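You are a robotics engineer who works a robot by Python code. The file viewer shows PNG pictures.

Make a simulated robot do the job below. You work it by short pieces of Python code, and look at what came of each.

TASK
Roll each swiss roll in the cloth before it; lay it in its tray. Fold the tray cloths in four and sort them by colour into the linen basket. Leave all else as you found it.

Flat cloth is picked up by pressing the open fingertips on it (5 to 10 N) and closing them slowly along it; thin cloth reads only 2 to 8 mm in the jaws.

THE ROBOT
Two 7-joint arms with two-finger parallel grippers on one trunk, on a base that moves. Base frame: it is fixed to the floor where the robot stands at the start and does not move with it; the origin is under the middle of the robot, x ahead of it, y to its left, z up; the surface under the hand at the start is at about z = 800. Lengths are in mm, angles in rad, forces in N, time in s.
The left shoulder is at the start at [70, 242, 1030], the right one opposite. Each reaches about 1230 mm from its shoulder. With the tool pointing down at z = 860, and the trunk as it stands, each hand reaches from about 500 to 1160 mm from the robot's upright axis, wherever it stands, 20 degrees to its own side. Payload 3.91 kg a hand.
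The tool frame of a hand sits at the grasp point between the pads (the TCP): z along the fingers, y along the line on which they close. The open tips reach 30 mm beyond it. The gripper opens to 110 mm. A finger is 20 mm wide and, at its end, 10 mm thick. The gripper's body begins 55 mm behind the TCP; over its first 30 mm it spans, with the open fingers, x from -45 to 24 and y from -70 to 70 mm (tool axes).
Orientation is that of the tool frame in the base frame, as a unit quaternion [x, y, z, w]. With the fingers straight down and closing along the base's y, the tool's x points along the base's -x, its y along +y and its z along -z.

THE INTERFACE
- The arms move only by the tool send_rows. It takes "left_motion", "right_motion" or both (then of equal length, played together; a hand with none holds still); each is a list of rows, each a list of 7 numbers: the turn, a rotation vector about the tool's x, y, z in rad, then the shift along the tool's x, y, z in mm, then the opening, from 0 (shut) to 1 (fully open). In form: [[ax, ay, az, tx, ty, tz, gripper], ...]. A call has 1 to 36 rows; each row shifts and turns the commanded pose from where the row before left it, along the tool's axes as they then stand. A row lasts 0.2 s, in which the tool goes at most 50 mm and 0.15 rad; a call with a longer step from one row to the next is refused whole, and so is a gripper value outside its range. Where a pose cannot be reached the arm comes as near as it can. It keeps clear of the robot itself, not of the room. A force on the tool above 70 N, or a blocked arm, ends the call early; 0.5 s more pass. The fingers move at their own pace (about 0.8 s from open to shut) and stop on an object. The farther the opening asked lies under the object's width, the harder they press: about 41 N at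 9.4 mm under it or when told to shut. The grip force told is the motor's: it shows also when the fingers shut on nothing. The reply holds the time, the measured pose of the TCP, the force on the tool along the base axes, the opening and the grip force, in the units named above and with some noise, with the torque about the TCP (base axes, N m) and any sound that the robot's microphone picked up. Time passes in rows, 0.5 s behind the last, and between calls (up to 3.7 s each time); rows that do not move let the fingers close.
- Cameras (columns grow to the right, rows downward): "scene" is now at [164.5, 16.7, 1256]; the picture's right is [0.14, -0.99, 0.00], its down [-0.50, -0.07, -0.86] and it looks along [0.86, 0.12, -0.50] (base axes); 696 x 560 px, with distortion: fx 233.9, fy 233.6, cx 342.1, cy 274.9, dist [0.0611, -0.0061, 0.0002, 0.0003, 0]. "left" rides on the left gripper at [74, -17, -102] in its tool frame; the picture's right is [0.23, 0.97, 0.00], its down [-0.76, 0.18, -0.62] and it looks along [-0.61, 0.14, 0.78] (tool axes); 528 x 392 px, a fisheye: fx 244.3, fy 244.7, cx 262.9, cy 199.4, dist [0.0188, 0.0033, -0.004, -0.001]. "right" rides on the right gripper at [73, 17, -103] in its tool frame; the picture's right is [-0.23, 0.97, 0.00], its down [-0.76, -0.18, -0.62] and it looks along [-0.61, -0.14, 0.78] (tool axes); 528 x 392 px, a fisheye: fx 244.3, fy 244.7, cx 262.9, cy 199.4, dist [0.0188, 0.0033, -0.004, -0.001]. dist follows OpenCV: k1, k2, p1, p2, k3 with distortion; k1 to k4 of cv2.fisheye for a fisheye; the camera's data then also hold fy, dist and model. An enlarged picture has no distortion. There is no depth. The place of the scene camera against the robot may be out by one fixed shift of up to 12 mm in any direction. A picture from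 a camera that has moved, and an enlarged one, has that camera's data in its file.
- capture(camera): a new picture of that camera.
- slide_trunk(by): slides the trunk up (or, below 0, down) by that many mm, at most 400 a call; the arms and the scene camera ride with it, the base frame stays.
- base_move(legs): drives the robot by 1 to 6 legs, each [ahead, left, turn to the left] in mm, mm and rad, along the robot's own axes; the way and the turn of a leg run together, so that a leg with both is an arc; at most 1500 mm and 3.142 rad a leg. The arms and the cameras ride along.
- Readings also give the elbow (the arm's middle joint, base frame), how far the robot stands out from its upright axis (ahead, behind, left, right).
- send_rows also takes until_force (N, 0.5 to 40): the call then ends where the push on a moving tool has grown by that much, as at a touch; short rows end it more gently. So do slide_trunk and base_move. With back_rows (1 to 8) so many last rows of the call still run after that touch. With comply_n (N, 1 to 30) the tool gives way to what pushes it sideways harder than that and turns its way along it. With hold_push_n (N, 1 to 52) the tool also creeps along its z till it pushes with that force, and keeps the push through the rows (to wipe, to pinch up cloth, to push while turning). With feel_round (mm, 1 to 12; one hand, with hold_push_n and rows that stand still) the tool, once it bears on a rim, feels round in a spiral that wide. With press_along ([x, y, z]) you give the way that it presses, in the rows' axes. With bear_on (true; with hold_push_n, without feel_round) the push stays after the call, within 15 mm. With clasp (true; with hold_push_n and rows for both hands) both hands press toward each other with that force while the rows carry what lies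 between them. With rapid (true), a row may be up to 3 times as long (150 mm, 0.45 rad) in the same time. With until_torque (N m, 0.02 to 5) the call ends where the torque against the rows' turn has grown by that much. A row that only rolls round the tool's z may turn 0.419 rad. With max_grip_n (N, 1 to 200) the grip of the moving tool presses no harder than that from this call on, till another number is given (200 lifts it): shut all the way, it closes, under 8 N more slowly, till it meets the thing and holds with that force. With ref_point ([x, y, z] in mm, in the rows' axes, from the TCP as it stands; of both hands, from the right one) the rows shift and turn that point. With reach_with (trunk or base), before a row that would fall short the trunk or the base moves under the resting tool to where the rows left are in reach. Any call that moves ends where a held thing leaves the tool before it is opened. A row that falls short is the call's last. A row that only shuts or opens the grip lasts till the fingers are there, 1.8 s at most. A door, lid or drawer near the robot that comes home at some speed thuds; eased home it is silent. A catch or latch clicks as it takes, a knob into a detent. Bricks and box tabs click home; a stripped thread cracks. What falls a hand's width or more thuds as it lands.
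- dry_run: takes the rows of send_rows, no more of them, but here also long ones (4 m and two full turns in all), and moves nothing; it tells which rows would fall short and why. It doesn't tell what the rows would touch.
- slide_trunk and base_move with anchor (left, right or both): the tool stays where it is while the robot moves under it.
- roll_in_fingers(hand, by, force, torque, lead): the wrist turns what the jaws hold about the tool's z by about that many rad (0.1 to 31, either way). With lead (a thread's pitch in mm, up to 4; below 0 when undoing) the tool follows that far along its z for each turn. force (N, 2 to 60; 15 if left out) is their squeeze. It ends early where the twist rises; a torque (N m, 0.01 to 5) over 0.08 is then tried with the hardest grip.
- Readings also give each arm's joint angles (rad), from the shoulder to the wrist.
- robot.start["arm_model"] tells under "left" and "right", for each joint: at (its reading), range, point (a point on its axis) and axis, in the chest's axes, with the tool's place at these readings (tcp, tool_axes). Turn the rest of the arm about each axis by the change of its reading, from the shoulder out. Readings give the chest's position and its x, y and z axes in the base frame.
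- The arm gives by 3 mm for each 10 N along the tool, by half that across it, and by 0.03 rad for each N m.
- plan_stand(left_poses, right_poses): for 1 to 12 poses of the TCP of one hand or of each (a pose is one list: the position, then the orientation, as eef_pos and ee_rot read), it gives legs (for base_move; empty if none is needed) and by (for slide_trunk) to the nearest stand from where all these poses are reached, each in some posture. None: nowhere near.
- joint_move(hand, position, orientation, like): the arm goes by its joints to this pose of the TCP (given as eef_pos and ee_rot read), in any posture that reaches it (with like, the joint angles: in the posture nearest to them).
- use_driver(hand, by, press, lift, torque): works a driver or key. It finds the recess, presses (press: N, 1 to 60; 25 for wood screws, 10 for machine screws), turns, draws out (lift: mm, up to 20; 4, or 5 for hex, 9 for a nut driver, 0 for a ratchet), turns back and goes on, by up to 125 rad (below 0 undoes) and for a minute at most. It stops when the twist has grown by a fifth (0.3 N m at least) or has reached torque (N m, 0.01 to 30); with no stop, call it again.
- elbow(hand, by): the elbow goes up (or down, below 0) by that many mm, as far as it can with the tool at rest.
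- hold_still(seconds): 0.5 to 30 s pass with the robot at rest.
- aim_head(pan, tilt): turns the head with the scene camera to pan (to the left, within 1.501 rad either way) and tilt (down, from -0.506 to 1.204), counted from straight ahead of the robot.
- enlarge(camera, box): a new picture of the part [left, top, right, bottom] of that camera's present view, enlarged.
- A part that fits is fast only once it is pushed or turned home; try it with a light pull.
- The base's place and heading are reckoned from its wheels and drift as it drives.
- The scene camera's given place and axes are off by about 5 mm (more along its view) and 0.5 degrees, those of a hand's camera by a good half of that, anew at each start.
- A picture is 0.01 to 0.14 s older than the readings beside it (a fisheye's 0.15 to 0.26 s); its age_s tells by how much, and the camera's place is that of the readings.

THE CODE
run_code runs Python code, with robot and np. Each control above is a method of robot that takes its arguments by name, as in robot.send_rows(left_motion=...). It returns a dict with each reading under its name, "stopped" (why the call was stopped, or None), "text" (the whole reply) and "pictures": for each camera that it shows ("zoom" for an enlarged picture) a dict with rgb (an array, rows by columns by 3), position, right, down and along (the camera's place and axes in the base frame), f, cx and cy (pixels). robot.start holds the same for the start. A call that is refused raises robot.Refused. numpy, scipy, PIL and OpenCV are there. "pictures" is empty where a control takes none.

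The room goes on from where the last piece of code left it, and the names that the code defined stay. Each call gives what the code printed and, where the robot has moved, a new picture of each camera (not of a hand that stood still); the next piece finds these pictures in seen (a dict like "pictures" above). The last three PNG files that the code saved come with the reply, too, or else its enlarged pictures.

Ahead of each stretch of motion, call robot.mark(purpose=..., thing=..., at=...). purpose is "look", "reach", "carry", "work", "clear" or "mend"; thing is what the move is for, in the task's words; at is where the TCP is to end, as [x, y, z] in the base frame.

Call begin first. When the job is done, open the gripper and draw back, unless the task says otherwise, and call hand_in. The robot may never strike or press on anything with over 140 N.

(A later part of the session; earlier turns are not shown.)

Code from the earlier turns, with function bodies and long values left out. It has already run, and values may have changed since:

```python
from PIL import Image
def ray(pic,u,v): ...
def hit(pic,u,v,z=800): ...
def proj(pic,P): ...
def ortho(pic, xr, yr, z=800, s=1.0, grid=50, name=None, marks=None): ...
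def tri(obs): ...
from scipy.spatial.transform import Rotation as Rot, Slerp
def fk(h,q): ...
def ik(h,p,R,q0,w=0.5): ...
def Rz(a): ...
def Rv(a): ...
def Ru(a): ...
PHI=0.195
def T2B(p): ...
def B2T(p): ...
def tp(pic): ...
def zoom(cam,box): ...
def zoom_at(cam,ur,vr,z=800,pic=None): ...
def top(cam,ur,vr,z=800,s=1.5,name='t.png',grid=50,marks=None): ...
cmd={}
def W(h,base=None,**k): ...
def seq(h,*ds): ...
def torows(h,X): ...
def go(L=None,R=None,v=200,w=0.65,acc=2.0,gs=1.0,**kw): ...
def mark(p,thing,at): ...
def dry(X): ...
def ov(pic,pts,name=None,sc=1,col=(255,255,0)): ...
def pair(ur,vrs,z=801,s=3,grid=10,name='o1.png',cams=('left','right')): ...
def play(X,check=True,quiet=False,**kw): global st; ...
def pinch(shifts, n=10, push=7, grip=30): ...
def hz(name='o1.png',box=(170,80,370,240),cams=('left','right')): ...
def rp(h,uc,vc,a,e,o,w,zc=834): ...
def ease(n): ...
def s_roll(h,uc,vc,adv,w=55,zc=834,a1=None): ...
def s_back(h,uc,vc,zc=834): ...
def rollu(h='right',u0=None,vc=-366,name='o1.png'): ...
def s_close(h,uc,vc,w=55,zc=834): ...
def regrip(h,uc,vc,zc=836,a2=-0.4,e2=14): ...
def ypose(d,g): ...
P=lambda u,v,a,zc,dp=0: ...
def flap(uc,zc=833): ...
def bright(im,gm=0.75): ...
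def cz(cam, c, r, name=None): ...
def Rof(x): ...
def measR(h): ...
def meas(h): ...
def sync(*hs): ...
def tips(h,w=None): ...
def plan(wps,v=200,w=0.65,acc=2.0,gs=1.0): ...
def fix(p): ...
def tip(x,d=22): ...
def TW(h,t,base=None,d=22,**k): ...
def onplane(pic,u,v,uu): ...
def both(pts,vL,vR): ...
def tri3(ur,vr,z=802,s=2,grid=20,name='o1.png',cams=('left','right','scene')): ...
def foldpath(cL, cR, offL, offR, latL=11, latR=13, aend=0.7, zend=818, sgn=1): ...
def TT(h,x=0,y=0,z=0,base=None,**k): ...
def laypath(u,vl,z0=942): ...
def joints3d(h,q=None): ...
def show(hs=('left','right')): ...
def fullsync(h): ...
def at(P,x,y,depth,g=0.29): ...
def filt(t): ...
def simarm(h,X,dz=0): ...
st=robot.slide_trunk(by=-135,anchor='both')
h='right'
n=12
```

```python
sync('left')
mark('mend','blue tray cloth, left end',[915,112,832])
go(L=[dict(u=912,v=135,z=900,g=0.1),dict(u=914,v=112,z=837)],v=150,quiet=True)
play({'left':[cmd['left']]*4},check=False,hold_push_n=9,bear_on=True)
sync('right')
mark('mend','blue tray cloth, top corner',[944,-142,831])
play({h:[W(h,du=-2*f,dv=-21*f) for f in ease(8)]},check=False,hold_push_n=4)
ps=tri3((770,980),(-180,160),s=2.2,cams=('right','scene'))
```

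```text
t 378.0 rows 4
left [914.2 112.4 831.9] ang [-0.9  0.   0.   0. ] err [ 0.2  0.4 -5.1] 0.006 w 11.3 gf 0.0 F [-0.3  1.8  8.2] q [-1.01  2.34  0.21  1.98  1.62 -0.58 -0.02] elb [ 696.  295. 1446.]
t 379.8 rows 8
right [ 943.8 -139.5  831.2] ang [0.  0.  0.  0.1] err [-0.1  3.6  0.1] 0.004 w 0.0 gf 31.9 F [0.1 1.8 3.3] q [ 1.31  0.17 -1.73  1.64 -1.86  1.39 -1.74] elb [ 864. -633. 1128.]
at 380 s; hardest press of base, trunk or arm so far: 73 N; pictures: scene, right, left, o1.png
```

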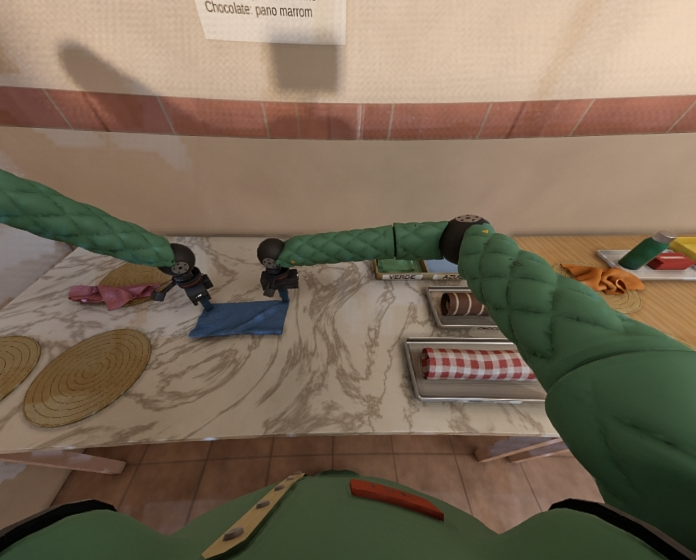

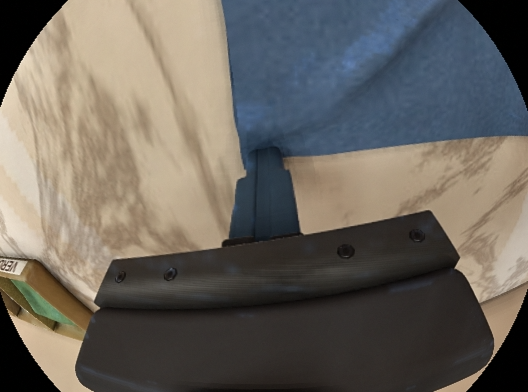

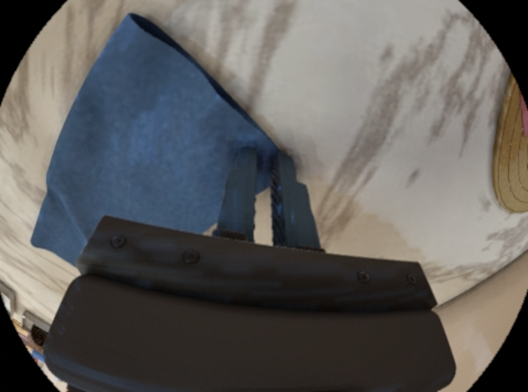

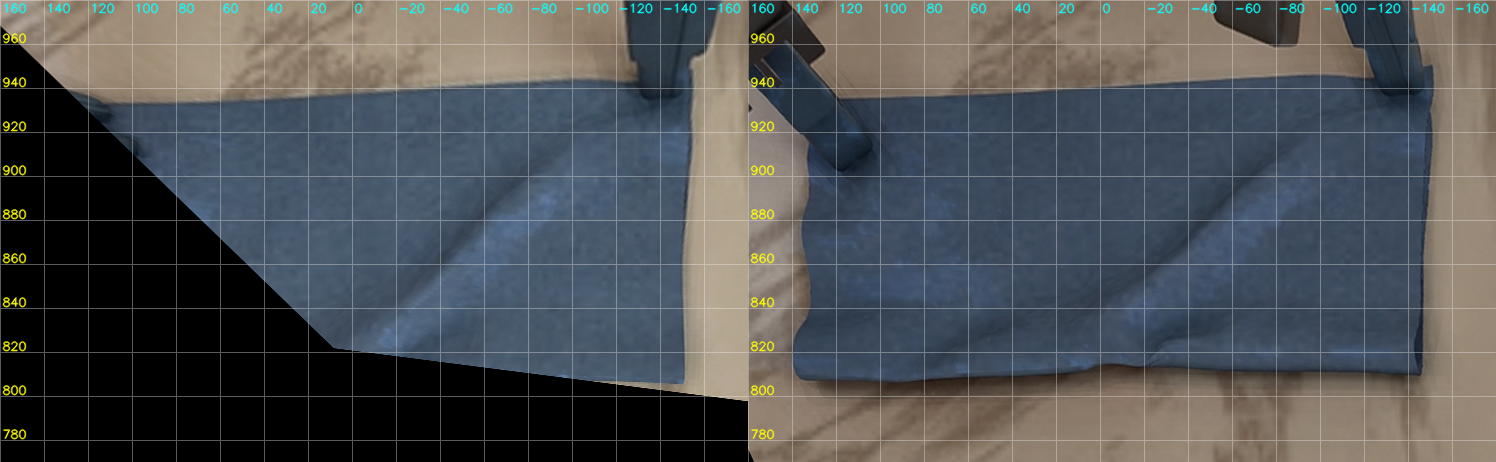

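```python
sync()
mark('reach','blue tray cloth',[875,-10,833])
go(R=[dict(dz=25),dict(u=895,v=-30,z=900,g=0.6,y=0.03)],L=[dict(dz=30),dict(u=900,v=270,z=1000,g=0.3)],v=170)
ps=tri3((770,980),(-180,160),s=2.2,cams=('right','scene'))
zl=cz('left',[880,0,810],150,'o2.png')
```

```text
t 382.8 rows 10
left [899.9 270.6 997.7] ang [-0.9  0.   0.   0. ] err [-0.1  0.6 -2.3] 0.007 w 32.6 gf 0.1 F [-0.2  0.4 -0.5] q [-0.45  2.06 -0.04  1.95  1.84 -0.93 -0.5 ] elb [ 497.  391. 1483.]
right [894.6 -33.8 899.1] ang [0.   0.   0.   0.03] err [-0.4 -3.8 -0.9] 0.007 w 65.9 gf 0.1 F [ 0.6 -0.4 -0.2] q [ 1.35 -0.01 -1.68  1.6  -1.8   1.47 -1.55] elb [ 872. -537. 1154.]
at 383 s; hardest press of base, trunk or arm so far: 73 N; pictures: scene, right, left, o1.png, o2.png
```

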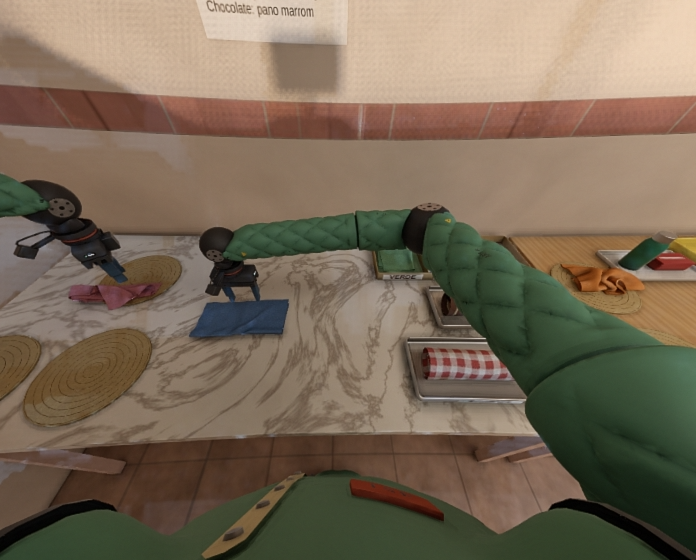

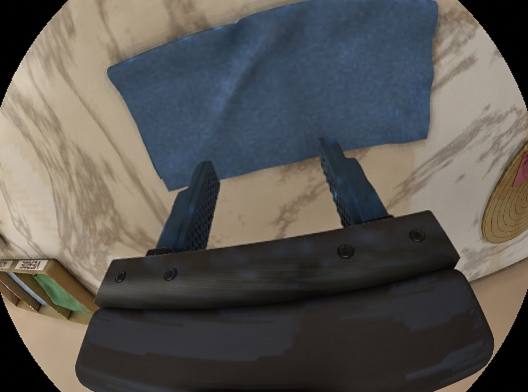

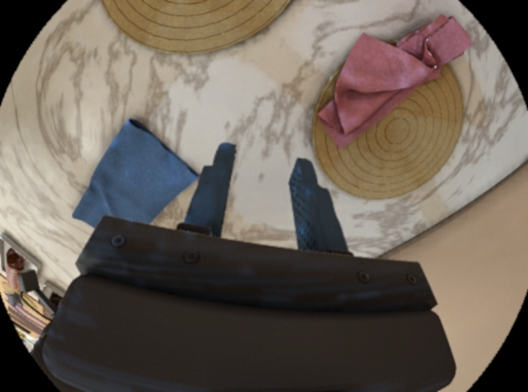

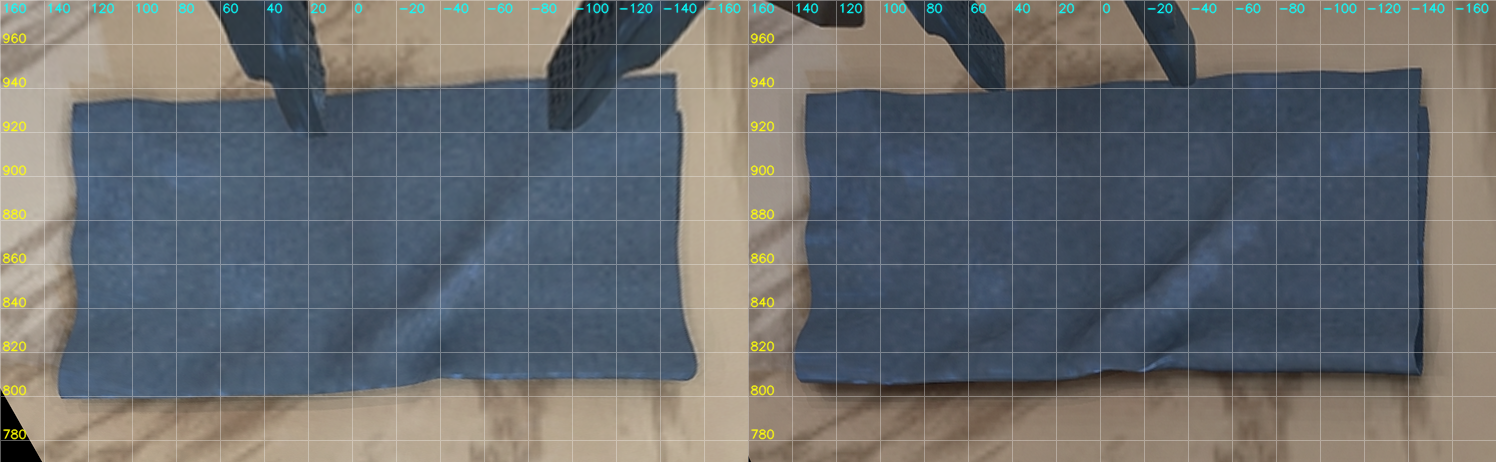

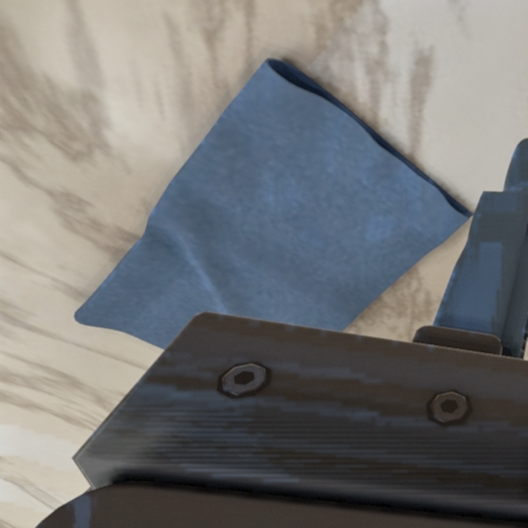

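```python
sync(h)
go(R=[dict(u=871,v=-8.5,z=850,y=0.02),dict(z=837)],v=110,quiet=True)
play({h:[cmd[h]]*4},check=False,hold_push_n=9)
sync(h)
mark('work','blue tray cloth',[871,-22,833])
pinch({h:(0.3,-16)},n=15,push=9,grip=200)
ps=tri3((780,980),(-180,140),s=2.3,cams=('right','scene'))
```

```text
t 385.4 rows 4
right [872.   -8.5 830.9] ang [0.   0.   0.   0.02] err [ 1.  -0.  -6.1] 0.003 w 65.9 gf 0.2 F [-0.7 -1.1 10.9] q [ 1.28 -0.06 -1.74  1.54 -1.86  1.41 -1.52] elb [ 862. -507. 1117.]
t 389.0 rows 17
right [873.1 -24.4 832.4] ang [0.   0.   0.   0.02] err [0.8 0.1 1.5] 0.007 w 3.7 gf 40.9 F [0.3 2.4 8.3] q [ 1.29 -0.03 -1.74  1.57 -1.86  1.41 -1.52] elb [ 862. -524. 1115.]
at 389 s; hardest press of base, trunk or arm so far: 73 N; pictures: scene, right, o1.png
```

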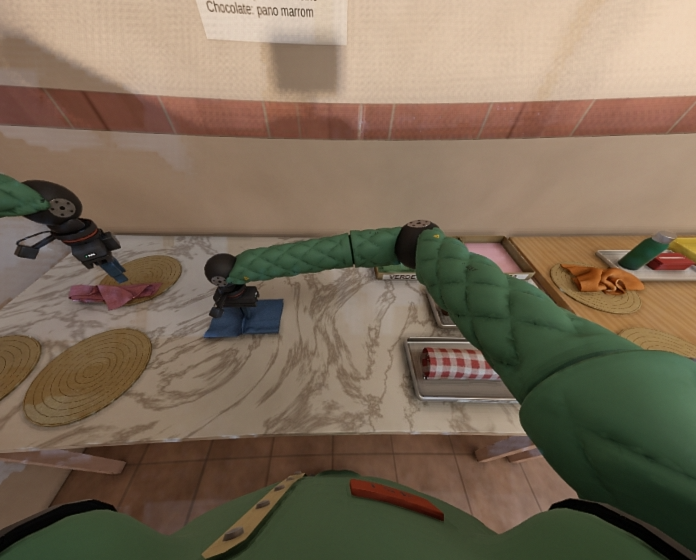

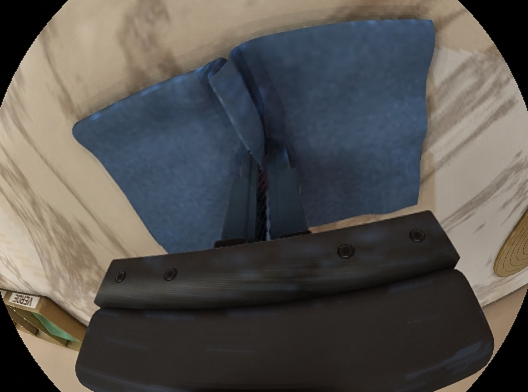

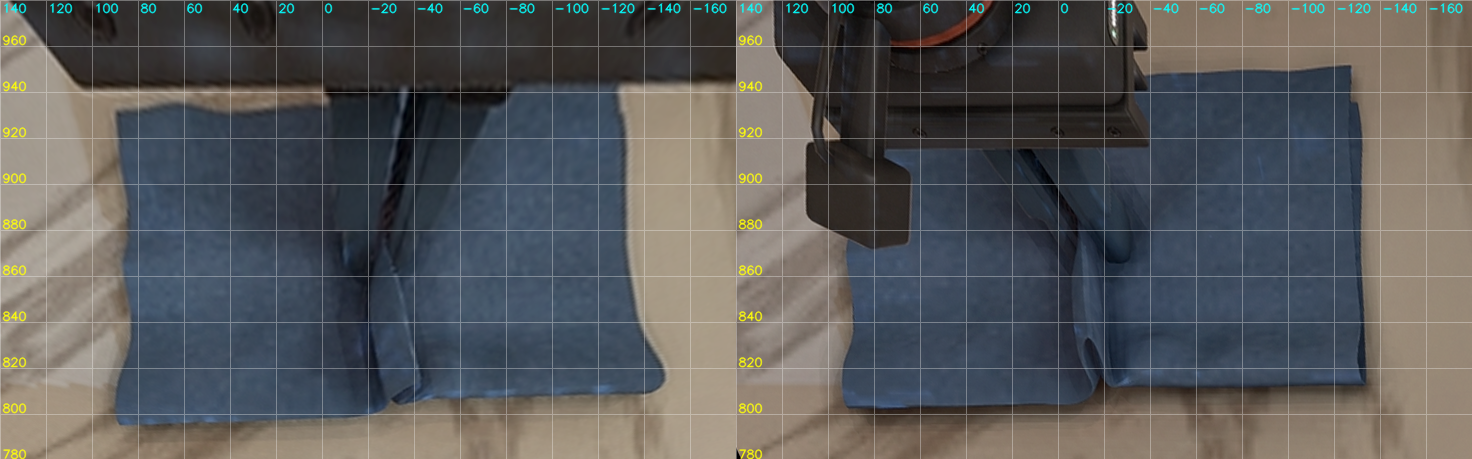

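```python
sync(h)
mark('carry','blue tray cloth',[1151,-810,848])
Wp=[W(h,dz=70),W(h,dz=150,du=15,dv=-20),TW(h,[1100,-380,990],y=0,b=0.05),TW(h,[1151,-585,968],y=0,b=0.12)]
X=plan({h:Wp},v=170,acc=3)
print(simarm(h,X[h])[::5,:3].round())
play(X)
zs=cz('scene',[1149,-640,890],150,'o2.png')
br=zoom_at('right',(1020,1270),(-880,-620),845);ortho(br,(1000,1290),(-880,-600),845,2,20,'o1.png');
```

```text
[[ 863. -519. 1121.]
 [ 881. -543. 1196.]
 [ 875. -668. 1216.]
 [ 843. -774. 1223.]
 [ 793. -867. 1222.]
 [ 751. -920. 1215.]]
t 394.6 rows 26
right [1149.3 -589.4  986.4] ang [0.   0.   0.12 0.  ] err [-1.7 -1.7 -3.4] 0.003 w 3.5 gf 40.9 F [ 0.1 -0.4 -0.3] q [ 1.41  0.78 -1.5   1.54 -1.6   1.44 -2.4 ] elb [ 751. -928. 1211.]
at 395 s; hardest press of base, trunk or arm so far: 73 N; pictures: scene, right, o2.png, o1.png
```

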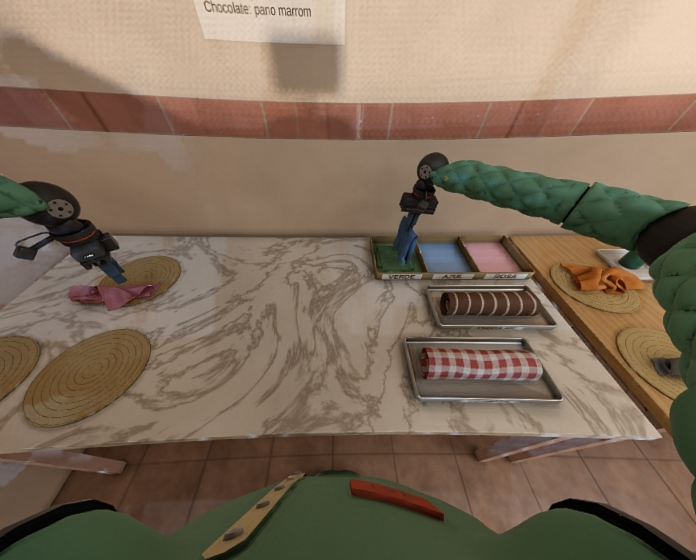

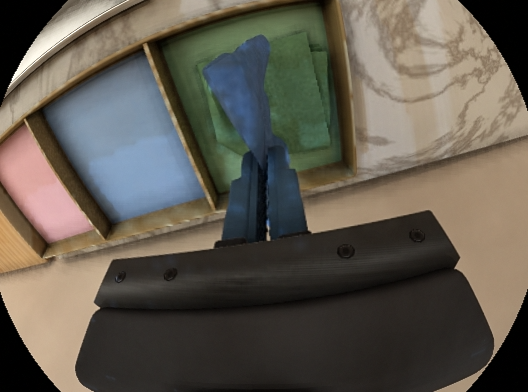

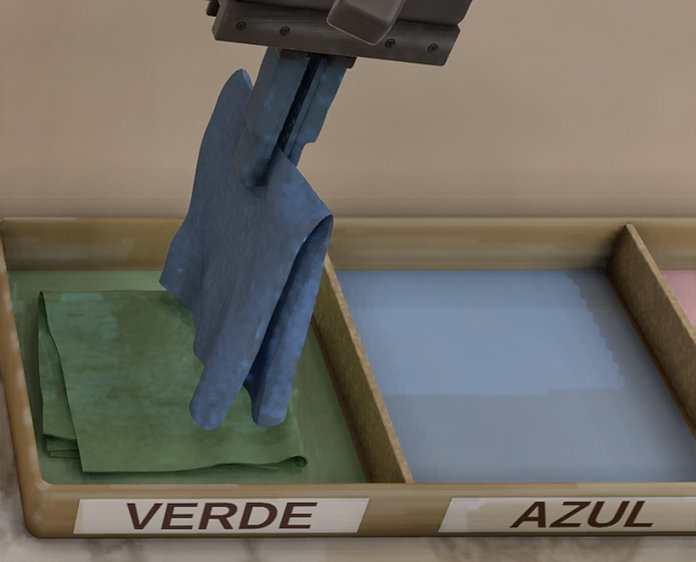

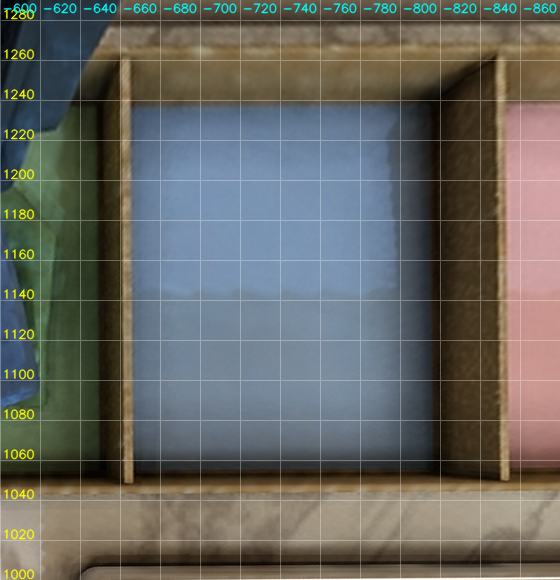

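```python
sync(h)
Wp=[TW(h,[1154,v_,z_],b=b_) for v_,z_,b_ in ((-640,950,0.18),(-672,938,0.25),(-715,900,0.35),(-760,864,0.45),(-806,826,0.5))]
X=plan({h:Wp},v=90);print(simarm(h,X[h])[-1].round())
play(X)
zs=cz('scene',[1149,-750,830],140,'o2.png')
pr=zoom_at('right',(1040,1260),(-860,-650),812);ortho(pr,(1030,1270),(-880,-640),812,3,20,'o1.png');
```

```text
[ 649. -959. 1046.   87.   84.  -83.  119. -155.  147. -299.    2.]
t 400.7 rows 18
right [1153.5 -814.7  845.7] ang [0.  0.  0.5 0. ] err [-0.5  1.9  0.4] 0.009 w 3.5 gf 40.9 F [-0.4  0.3 -0.5] q [ 0.88  0.85 -0.86  1.19 -1.54  1.46 -3.  ] elb [ 649. -960. 1051.]
at 401 s; hardest press of base, trunk or arm so far: 73 N; pictures: scene, right, o2.png, o1.png
```

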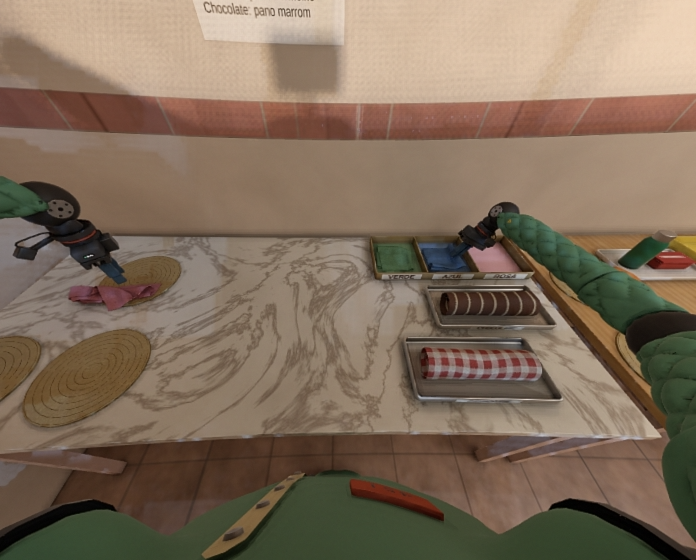

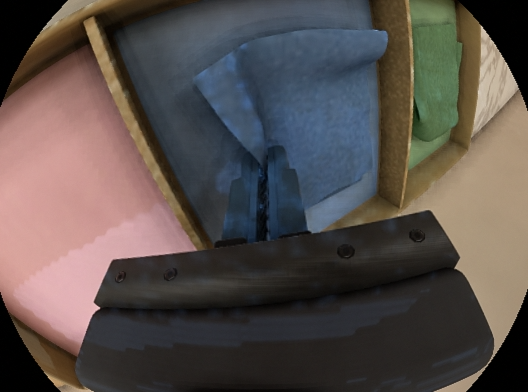

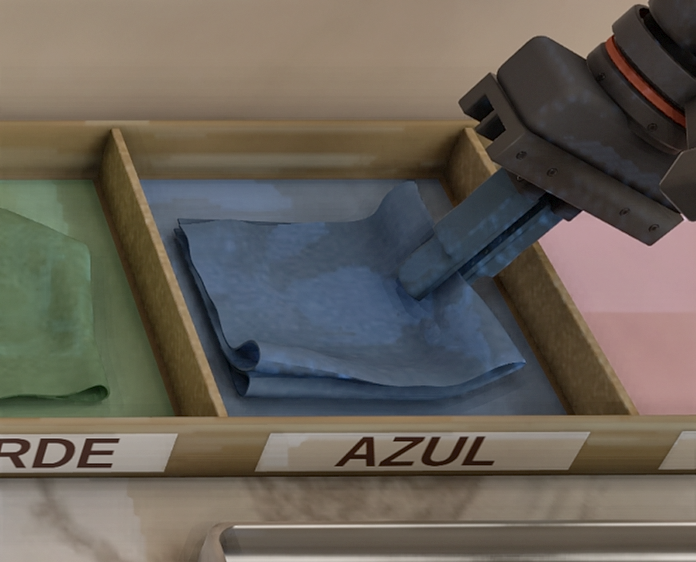

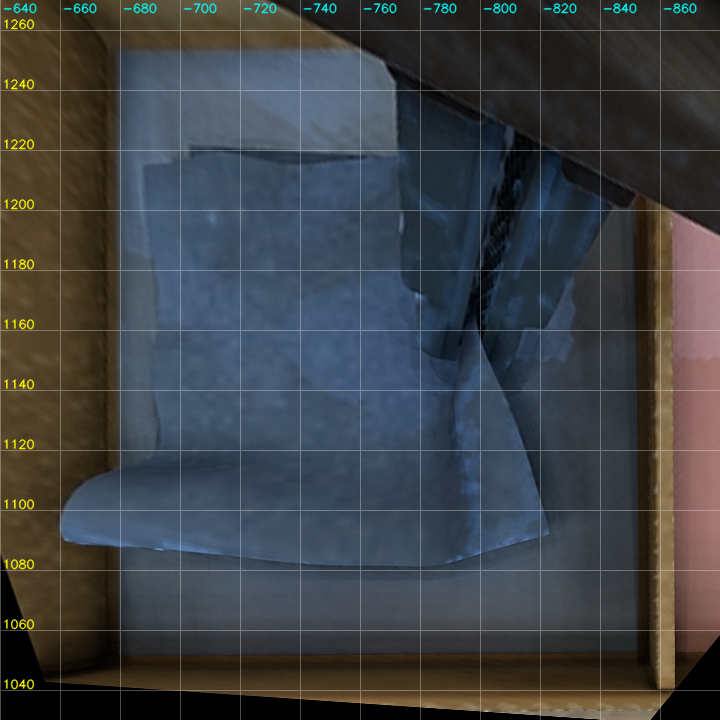

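```python
sync(h)
b0=W(h,dz=-1)
mark('clear','blue tray cloth',[1154,-845,960])
X=[TT(h,y=y,z=z,base=b0,g=g,dpsi=dp) for y,z,g,dp in ((2,0,0.14,0),(6,0,0.2,0),(9,0,0.2,-0.01),(9,-3,0.2,-0.02),(10,-10,0.2,-0.03),(11,-22,0.2,-0.05),(12,-40,0.2,-0.08),(16,-62,0.2,-0.15),(24,-85,0.2,-0.25),(32,-105,0.2,-0.35),(37,-115,0.2,-0.4))]
print(simarm(h,X)[:,:3].round()[::3])
play({h:X})
zs=cz('scene',[1149,-750,830],140,'o2.png')
pr=zoom_at('right',(1040,1260),(-860,-650),812);ortho(pr,(1030,1270),(-880,-640),812,3,20,'o1.png');
```

```text
[[ 651. -957. 1046.]
 [ 652. -958. 1047.]
 [ 651. -967. 1062.]
 [ 652. -979. 1088.]]
t 403.4 rows 11
right [1154.4 -836.4  963.4] ang [-0.4  0.   0.5  0. ] err [0.9 0.9 0. ] 0.008 w 21.5 gf 0.1 F [ 0.5 -0.5  0. ] q [ 0.98  0.91 -0.84  1.26 -1.5   1.58 -2.53] elb [ 648. -986. 1096.]
at 403 s; hardest press of base, trunk or arm so far: 73 N; pictures: scene, right, o2.png, o1.png
```

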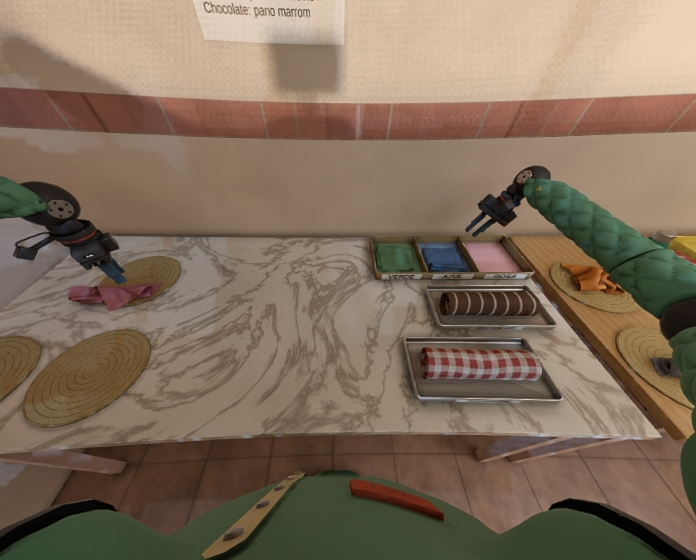

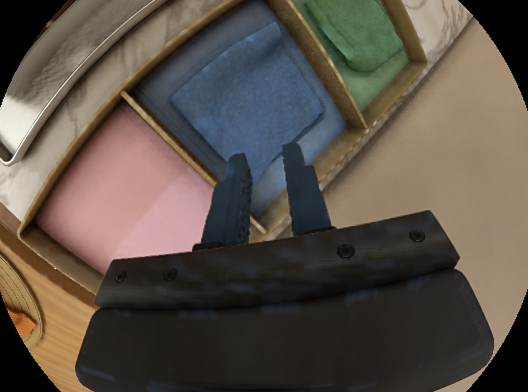

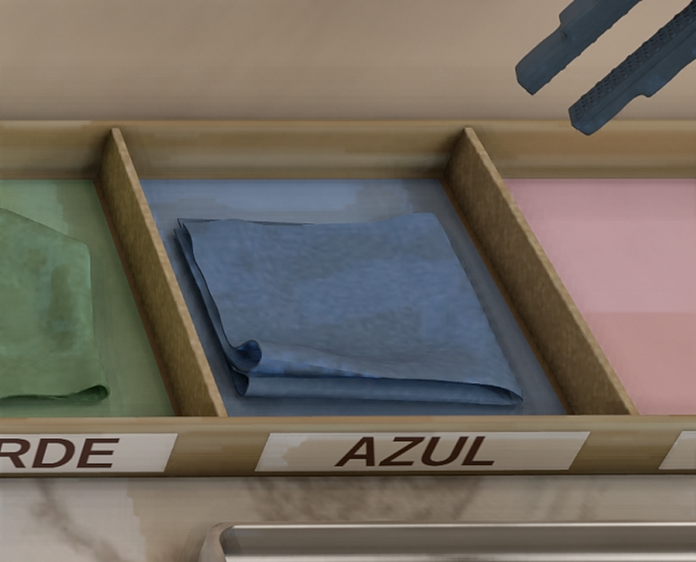

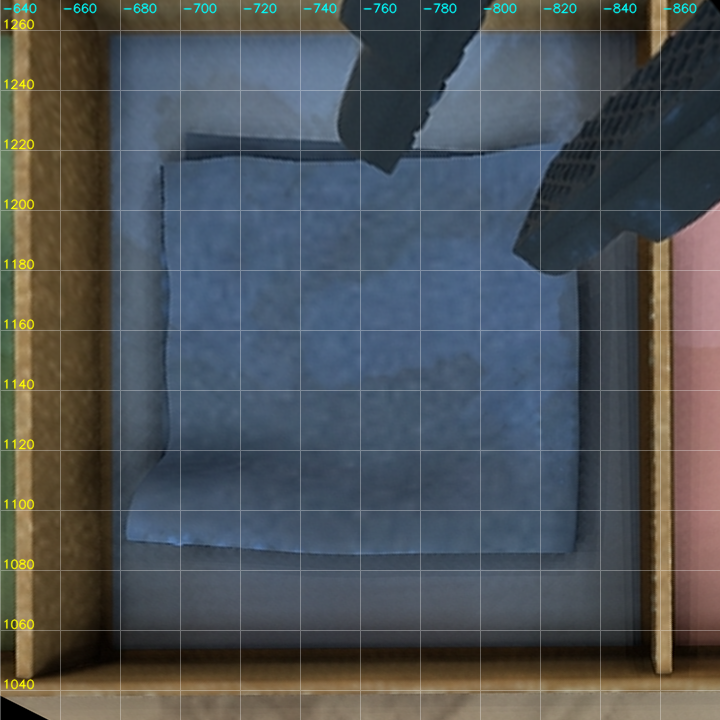

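```python
pl=zoom_at('left',(890,1070),(300,590),812)
Image.fromarray(bright(ortho(pl,(890,1080),(290,590),810,4,20),0.85)).save('o1.png');print(pl['position'])
pk=fix(zoom_at('scene',(900,1070),(320,600),812))
Image.fromarray(bright(ortho(pk,(890,1080),(290,590),810,4,20),0.85)).save('o2.png');print(pk['position'])
```

```text
[ 840.9  316.7 1102.1]
[ 427.2 -336.4 1472. ]
at 403 s; hardest press of base, trunk or arm so far: 73 N; pictures: o1.png, o2.png
```

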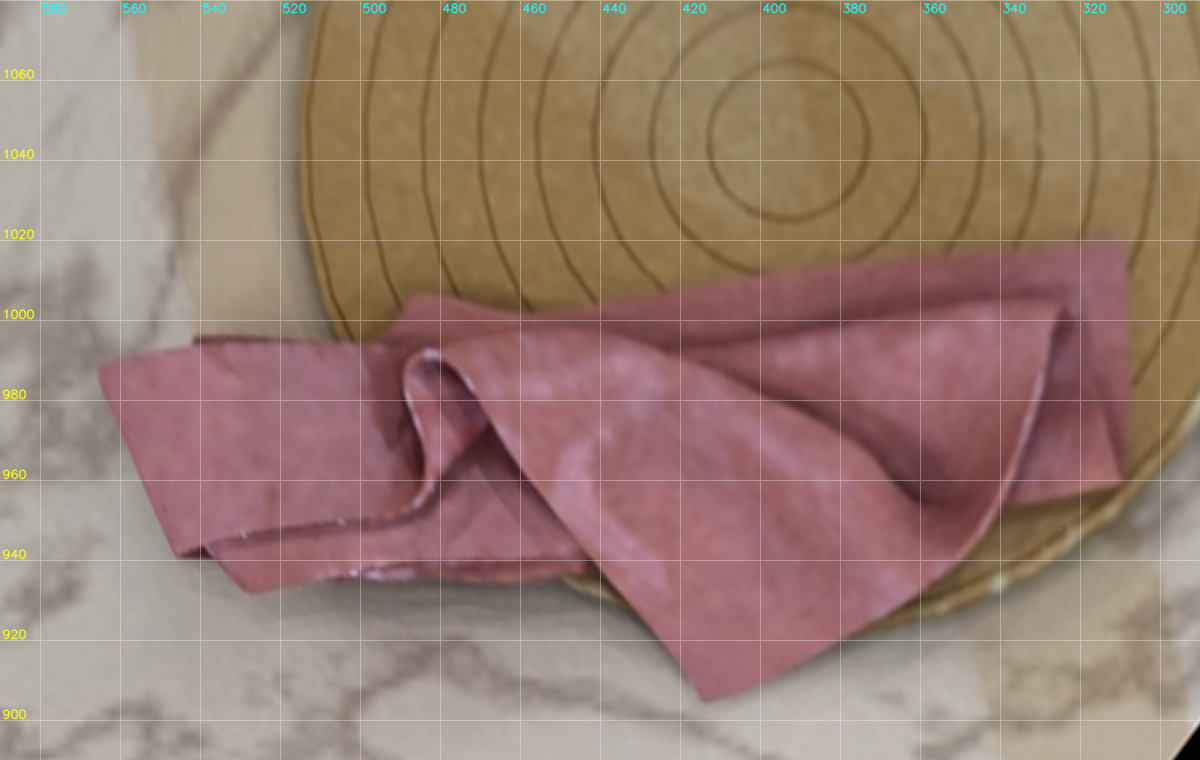

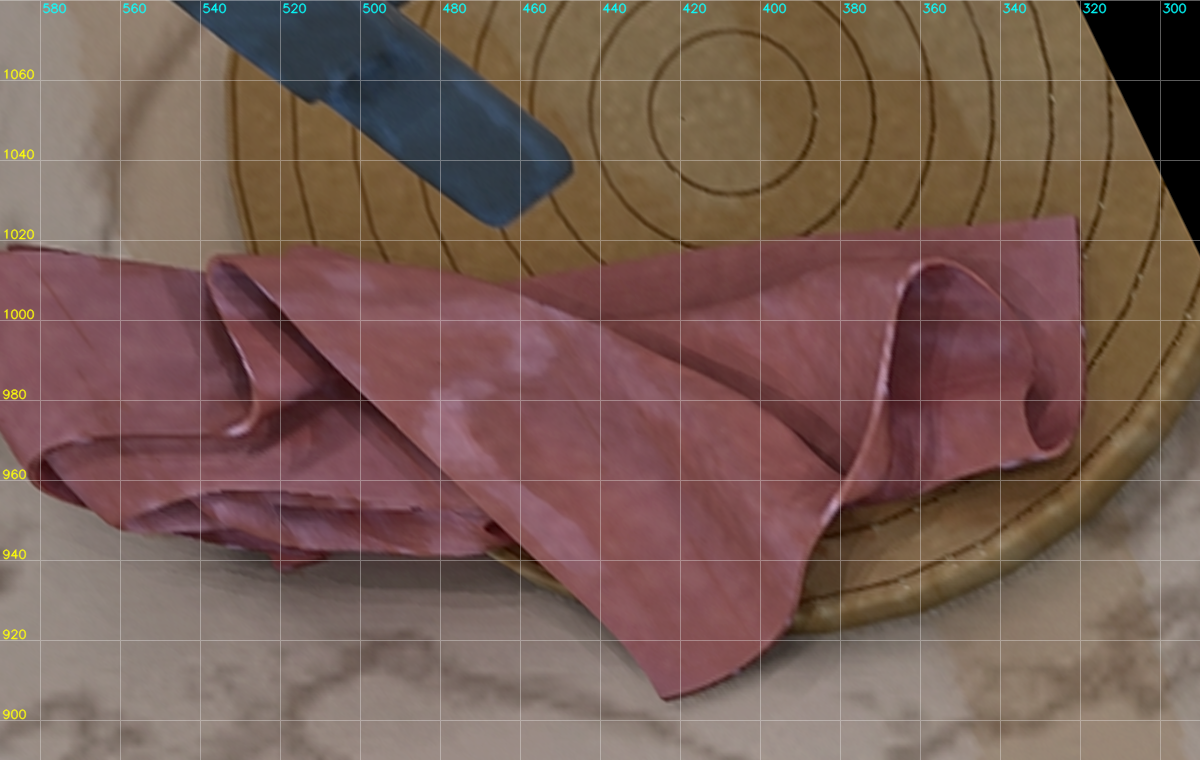

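```python
sync()
xh=W('left',u=1004,v=333,z=965,psi=0.1,a=0,b=0,y=0)
C=np.array(st['chest axes']).T
ql,e=ik('left',C.T@(T2B(xh[:3])-st['chest position']),C.T@Rz(PHI)@Rof(xh),np.array([1.3,1.1,-1.45,1.6,1.5,-1.45,0.5]))
print(np.array2string(ql,precision=2),e,joints3d('left',ql)[3])
q0=np.array(st['left_joint angles'])
for f in np.linspace(0,1,7):
    J=joints3d('left',q0+(ql-q0)*f);print(J[3].round(),J[7].round())
```

```text
[ 1.29  1.33 -1.45  1.58  1.5  -1.42  0.37] 0.00025986072109759857 [ 518.7  427.4 1233.3]
[ 499.  392. 1483.] [ 893.  269. 1007.]
[ 422.  422. 1448.] [ 865.  359. 1019.]
[ 376.  443. 1389.] [ 845.  408. 1001.]
[ 367.  453. 1322.] [849. 421. 968.]
[ 394.  454. 1264.] [882. 404. 941.]
[ 450.  445. 1231.] [937. 370. 936.]
[ 519.  427. 1233.] [1004.  333.  965.]
at 403 s; hardest press of base, trunk or arm so far: 73 N; pictures: none, as the robot has not moved
```

```python
mark('reach','pink tray cloth',[1008,334,838])
st=robot.joint_move(hand='left',position=[float(t) for t in T2B(xh[:3])],orientation=[float(t) for t in Rot.from_matrix(Rz(PHI)@Rof(xh)).as_quat()],like=[float(t) for t in ql])
print(filt(st['text']));cmd['left']=xh.copy();show();sync()
p=zoom_at('left',(950,1060),(280,400),809)
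Image.fromarray(bright(ortho(p,(950,1060),(280,400),809,6,10,None,tips('left')[::5]),0.85)).save('o1.png');print(p['position'])
```

```text
[]
left [1003.4  333.4  965.2] ang [0.1 0.  0.  0. ] err [-0.6  0.4  0.2] 0.007 w 33.2 gf 0.0 F [ 0.1 -0.1 -0.6] q [ 1.22  1.34 -1.35  1.61  1.49 -1.44  0.37] elb [ 508.  430. 1225.]
right [1154.3 -835.5  963.1] ang [-0.4  0.   0.5  0. ] err [-0.1  0.9 -0.3] 0.008 w 21.5 gf 0.1 F [-0.5 -0.2  0.3] q [ 0.97  0.91 -0.83  1.26 -1.5   1.58 -2.53] elb [ 649. -985. 1094.]
[ 933.1  309.2 1067.7]
at 411 s; hardest press of base, trunk or arm so far: 73 N; pictures: scene, left, o1.png
```

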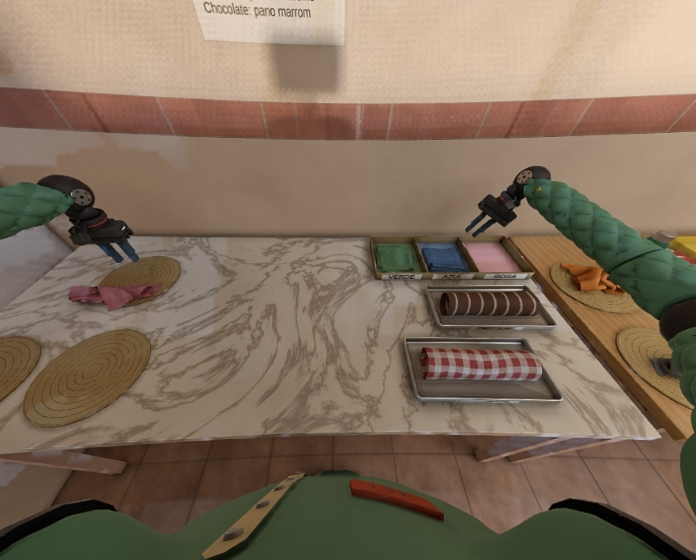

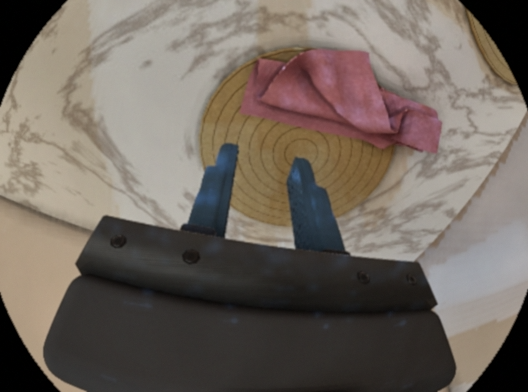

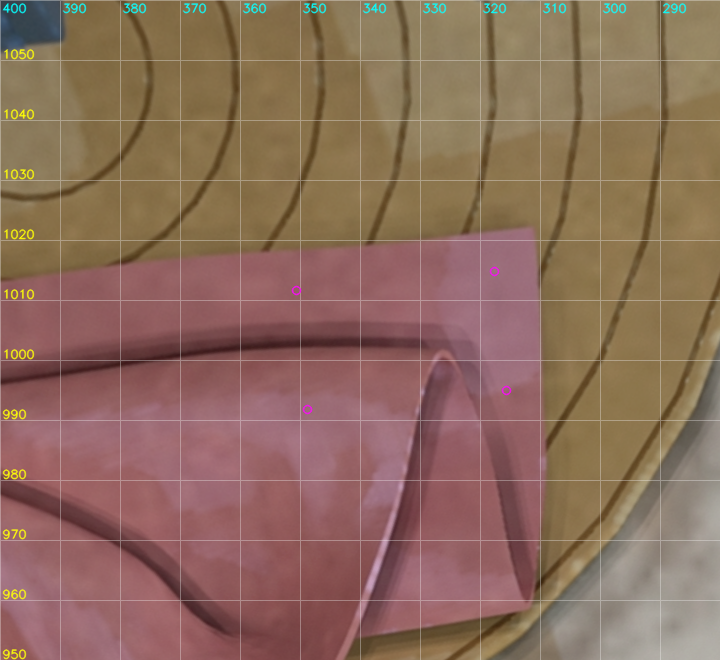

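```python
sync('left')
go(L=[dict(u=1013,v=337.5,z=880,psi=0.09),dict(u=1012.5,z=843)],v=120,quiet=True)
play({'left':[cmd['left']]*4},check=False,hold_push_n=7)
sync('left')
mark('work','pink tray cloth',[1012,346,838])
pinch({'left':(-0.8,9)},n=7,grip=200)
hz(cams=('left',),box=(190,90,350,250))
```

```text
t 414.2 rows 4
left [1012.5  338.2  837.7] ang [0.09 0.   0.   0.  ] err [ 0.   0.7 -5.3] 0.003 w 33.4 gf 0.1 F [-0.2  0.5  7.4] q [ 1.11  1.26 -1.43  1.49  1.45 -1.26  0.34] elb [ 537.  416. 1191.]
t 416.2 rows 9
left [1011.9  346.   837.8] ang [0.09 0.   0.   0.  ] err [ 0.2 -1.2  0.1] 0.006 w 2.9 gf 5.4 F [-0.2 -2.4  7.7] q [ 1.11  1.27 -1.43  1.48  1.46 -1.26  0.32] elb [ 533.  419. 1190.]
at 416 s; hardest press of base, trunk or arm so far: 73 N; pictures: scene, left, o1.png
```

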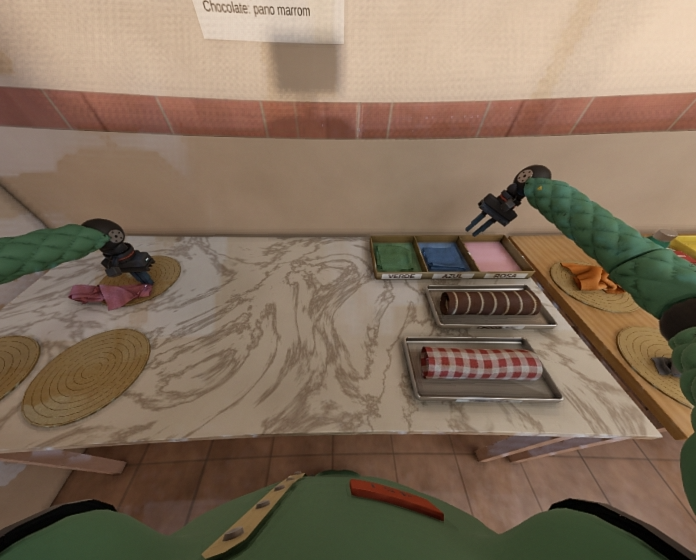

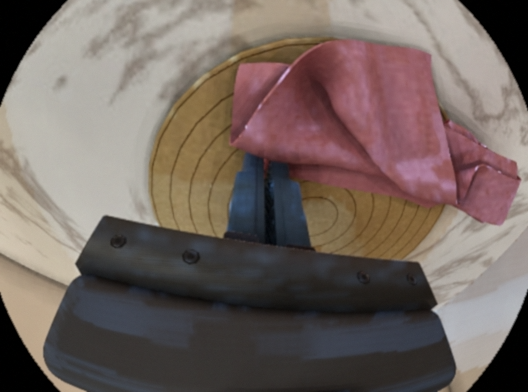

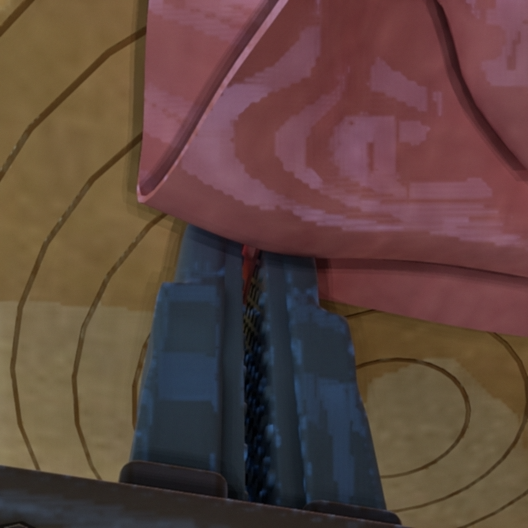

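```python
play({'left':[W('left',dz=0.7),W('left',dz=1.5),W('left',dz=1.5)]},check=False,max_grip_n=200)
```

```text
t 416.9 rows 3
left [1011.6  346.5  838. ] ang [0.09 0.   0.   0.  ] err [-0.3  0.5 -1.3] 0.006 w 2.9 gf 5.4 F [ 1.  -0.1  3.8] q [ 1.11  1.27 -1.43  1.48  1.46 -1.26  0.32] elb [ 532.  422. 1189.]
at 417 s; hardest press of base, trunk or arm so far: 73 N; pictures: scene
```

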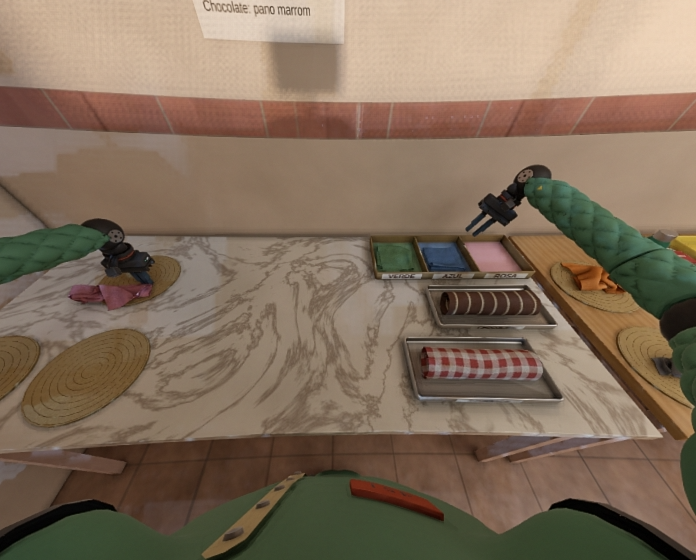

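```python
play({'left':[W('left',dz=0.5)]*2},check=False,max_grip_n=40)
```

```text
t 417.4 rows 2
left [1011.5  346.5  838. ] ang [0.09 0.   0.   0.  ] err [-0.4  0.5 -1.8] 0.005 w 2.9 gf 4.8 F [0.5 0.3 4.1] q [ 1.11  1.27 -1.43  1.48  1.46 -1.26  0.32] elb [ 532.  422. 1189.]
at 417 s; hardest press of base, trunk or arm so far: 73 N; pictures: scene
```

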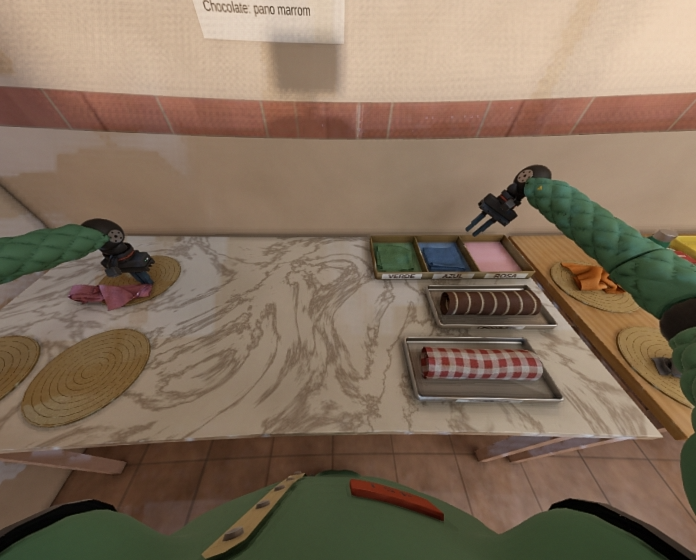

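```python
play({'left':[cmd['left']]*2},check=False,max_grip_n=200)
```

```text
t 417.9 rows 2
left [1013.4  347.1  838.3] ang [0.09 0.   0.   0.  ] err [ 1.4  1.1 -1.5] 0.005 w 2.9 gf 4.9 F [-0.4  0.2  4.5] q [ 1.11  1.27 -1.43  1.48  1.46 -1.26  0.32] elb [ 532.  422. 1189.]
at 418 s; hardest press of base, trunk or arm so far: 73 N; pictures: scene
```

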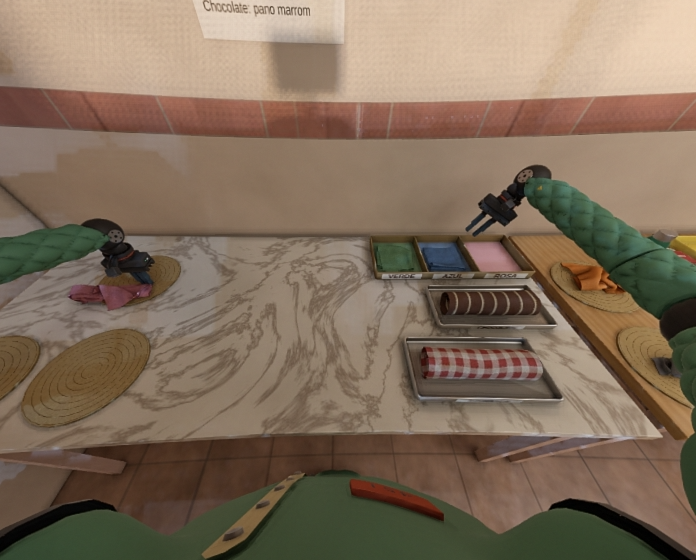

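```python
play({'left':[W('left',g=0.055),W('left',g=0.0),W('left',g=0.0)]},check=False)
```

```text
t 419.6 rows 3
left [1013.6  347.1  838.8] ang [0.09 0.   0.   0.  ] err [ 1.6  1.1 -1. ] 0.006 w 2.2 gf 40.7 F [-0.4  0.4  0.2] q [ 1.11  1.27 -1.42  1.48  1.46 -1.26  0.32] elb [ 532.  422. 1189.]
at 420 s; hardest press of base, trunk or arm so far: 73 N; pictures: scene
```

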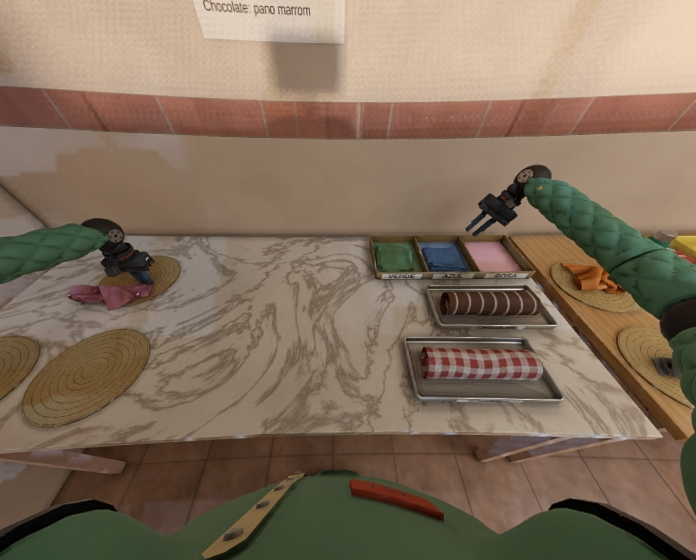

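```python
mark('carry','pink tray cloth',[970,-200,1420])
st=robot.slide_trunk(by=150);print(filt(st['text']));sync();show()
Wl=seq('left',dict(u=1000,v=360,z=1130,psi=-0.4,b=-0.1),dict(u=985,v=230,z=1330,psi=-1.2,b=-0.3),dict(u=970,v=-200,z=1430,psi=-2.32,b=-0.3))
Wr=seq('right',dict(u=1100,v=-740,z=1160,psi=-0.7,b=0.6),dict(u=990,v=-570,z=1205,psi=-1.1,b=0.95,y=-0.25),dict(u=855,v=-375,z=1210,psi=-np.pi/2,b=1.38,y=-0.65,g=0.32))
X=plan({'left':Wl,'right':Wr},v=200,acc=3.5);print(dry(X))
print(simarm('right',X['right'])[::4].round());print(simarm('left',X['left'])[::4].round())
```

```text
[]
left [1012.2  346.8  986.9] ang [0.09 0.   0.   0.  ] err [0. 0. 0.] 0.006 w 2.2 gf 40.9 F [ 0.8 -0.8  0.1] q [ 1.1   1.27 -1.42  1.48  1.46 -1.26  0.32] elb [ 533.  419. 1340.]
right [1154.3 -835.  1113.5] ang [-0.4  0.   0.5  0. ] err [0. 0. 0.] 0.008 w 21.5 gf 0.1 F [-1.  -0.  -0.3] q [ 0.97  0.91 -0.82  1.26 -1.5   1.58 -2.53] elb [ 647. -984. 1244.]
every row is in reach
[[  652.  -984.  1242.    97.    91.   -82.   127.  -150.   159.  -251.     0.]
 [  630.  -999.  1240.    93.    95.   -79.   149.  -142.   154.  -210.     0.]
 [  596. -1014.  1230.    83.   100.   -74.   176.  -132.   134.  -160.     0.]
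 [  559. -1026.  1213.    70.   103.   -71.   204.  -138.    97.  -107.     0.]
 [  543. -1014.  1175.    59.   100.   -71.   225.  -173.    69.   -49.     0.]
 [  524.  -956.  1082.    40.    83.   -61.   238.  -220.    69.    -1.     0.]
 [  497.  -891.  1009.    28.    67.   -56.   245.  -245.    76.    15.     0.]]
[[ 536.  418. 1342.  111.  127. -142.  148.  147. -127.   30.    0.]
 [ 506.  432. 1376.  121.  135. -135.  154.  158. -142.  -13.    0.]
 [ 495.  437. 1400.  132.  138. -125.  161.  174. -159.  -55.    0.]
 [ 521.  429. 1410.  140.  133. -117.  174.  185. -168.  -80.    0.]
 [ 589.  402. 1415.  147.  120. -113.  188.  187. -171.  -98.    0.]
 [ 684.  344. 1420.  151.   99. -112.  195.  186. -170. -105.    0.]
 [ 761.  273. 1426.  154.   80. -114.  195.  182. -168. -109.    0.]]
at 422 s; hardest press of base, trunk or arm so far: 73 N; pictures: scene, right, left
```

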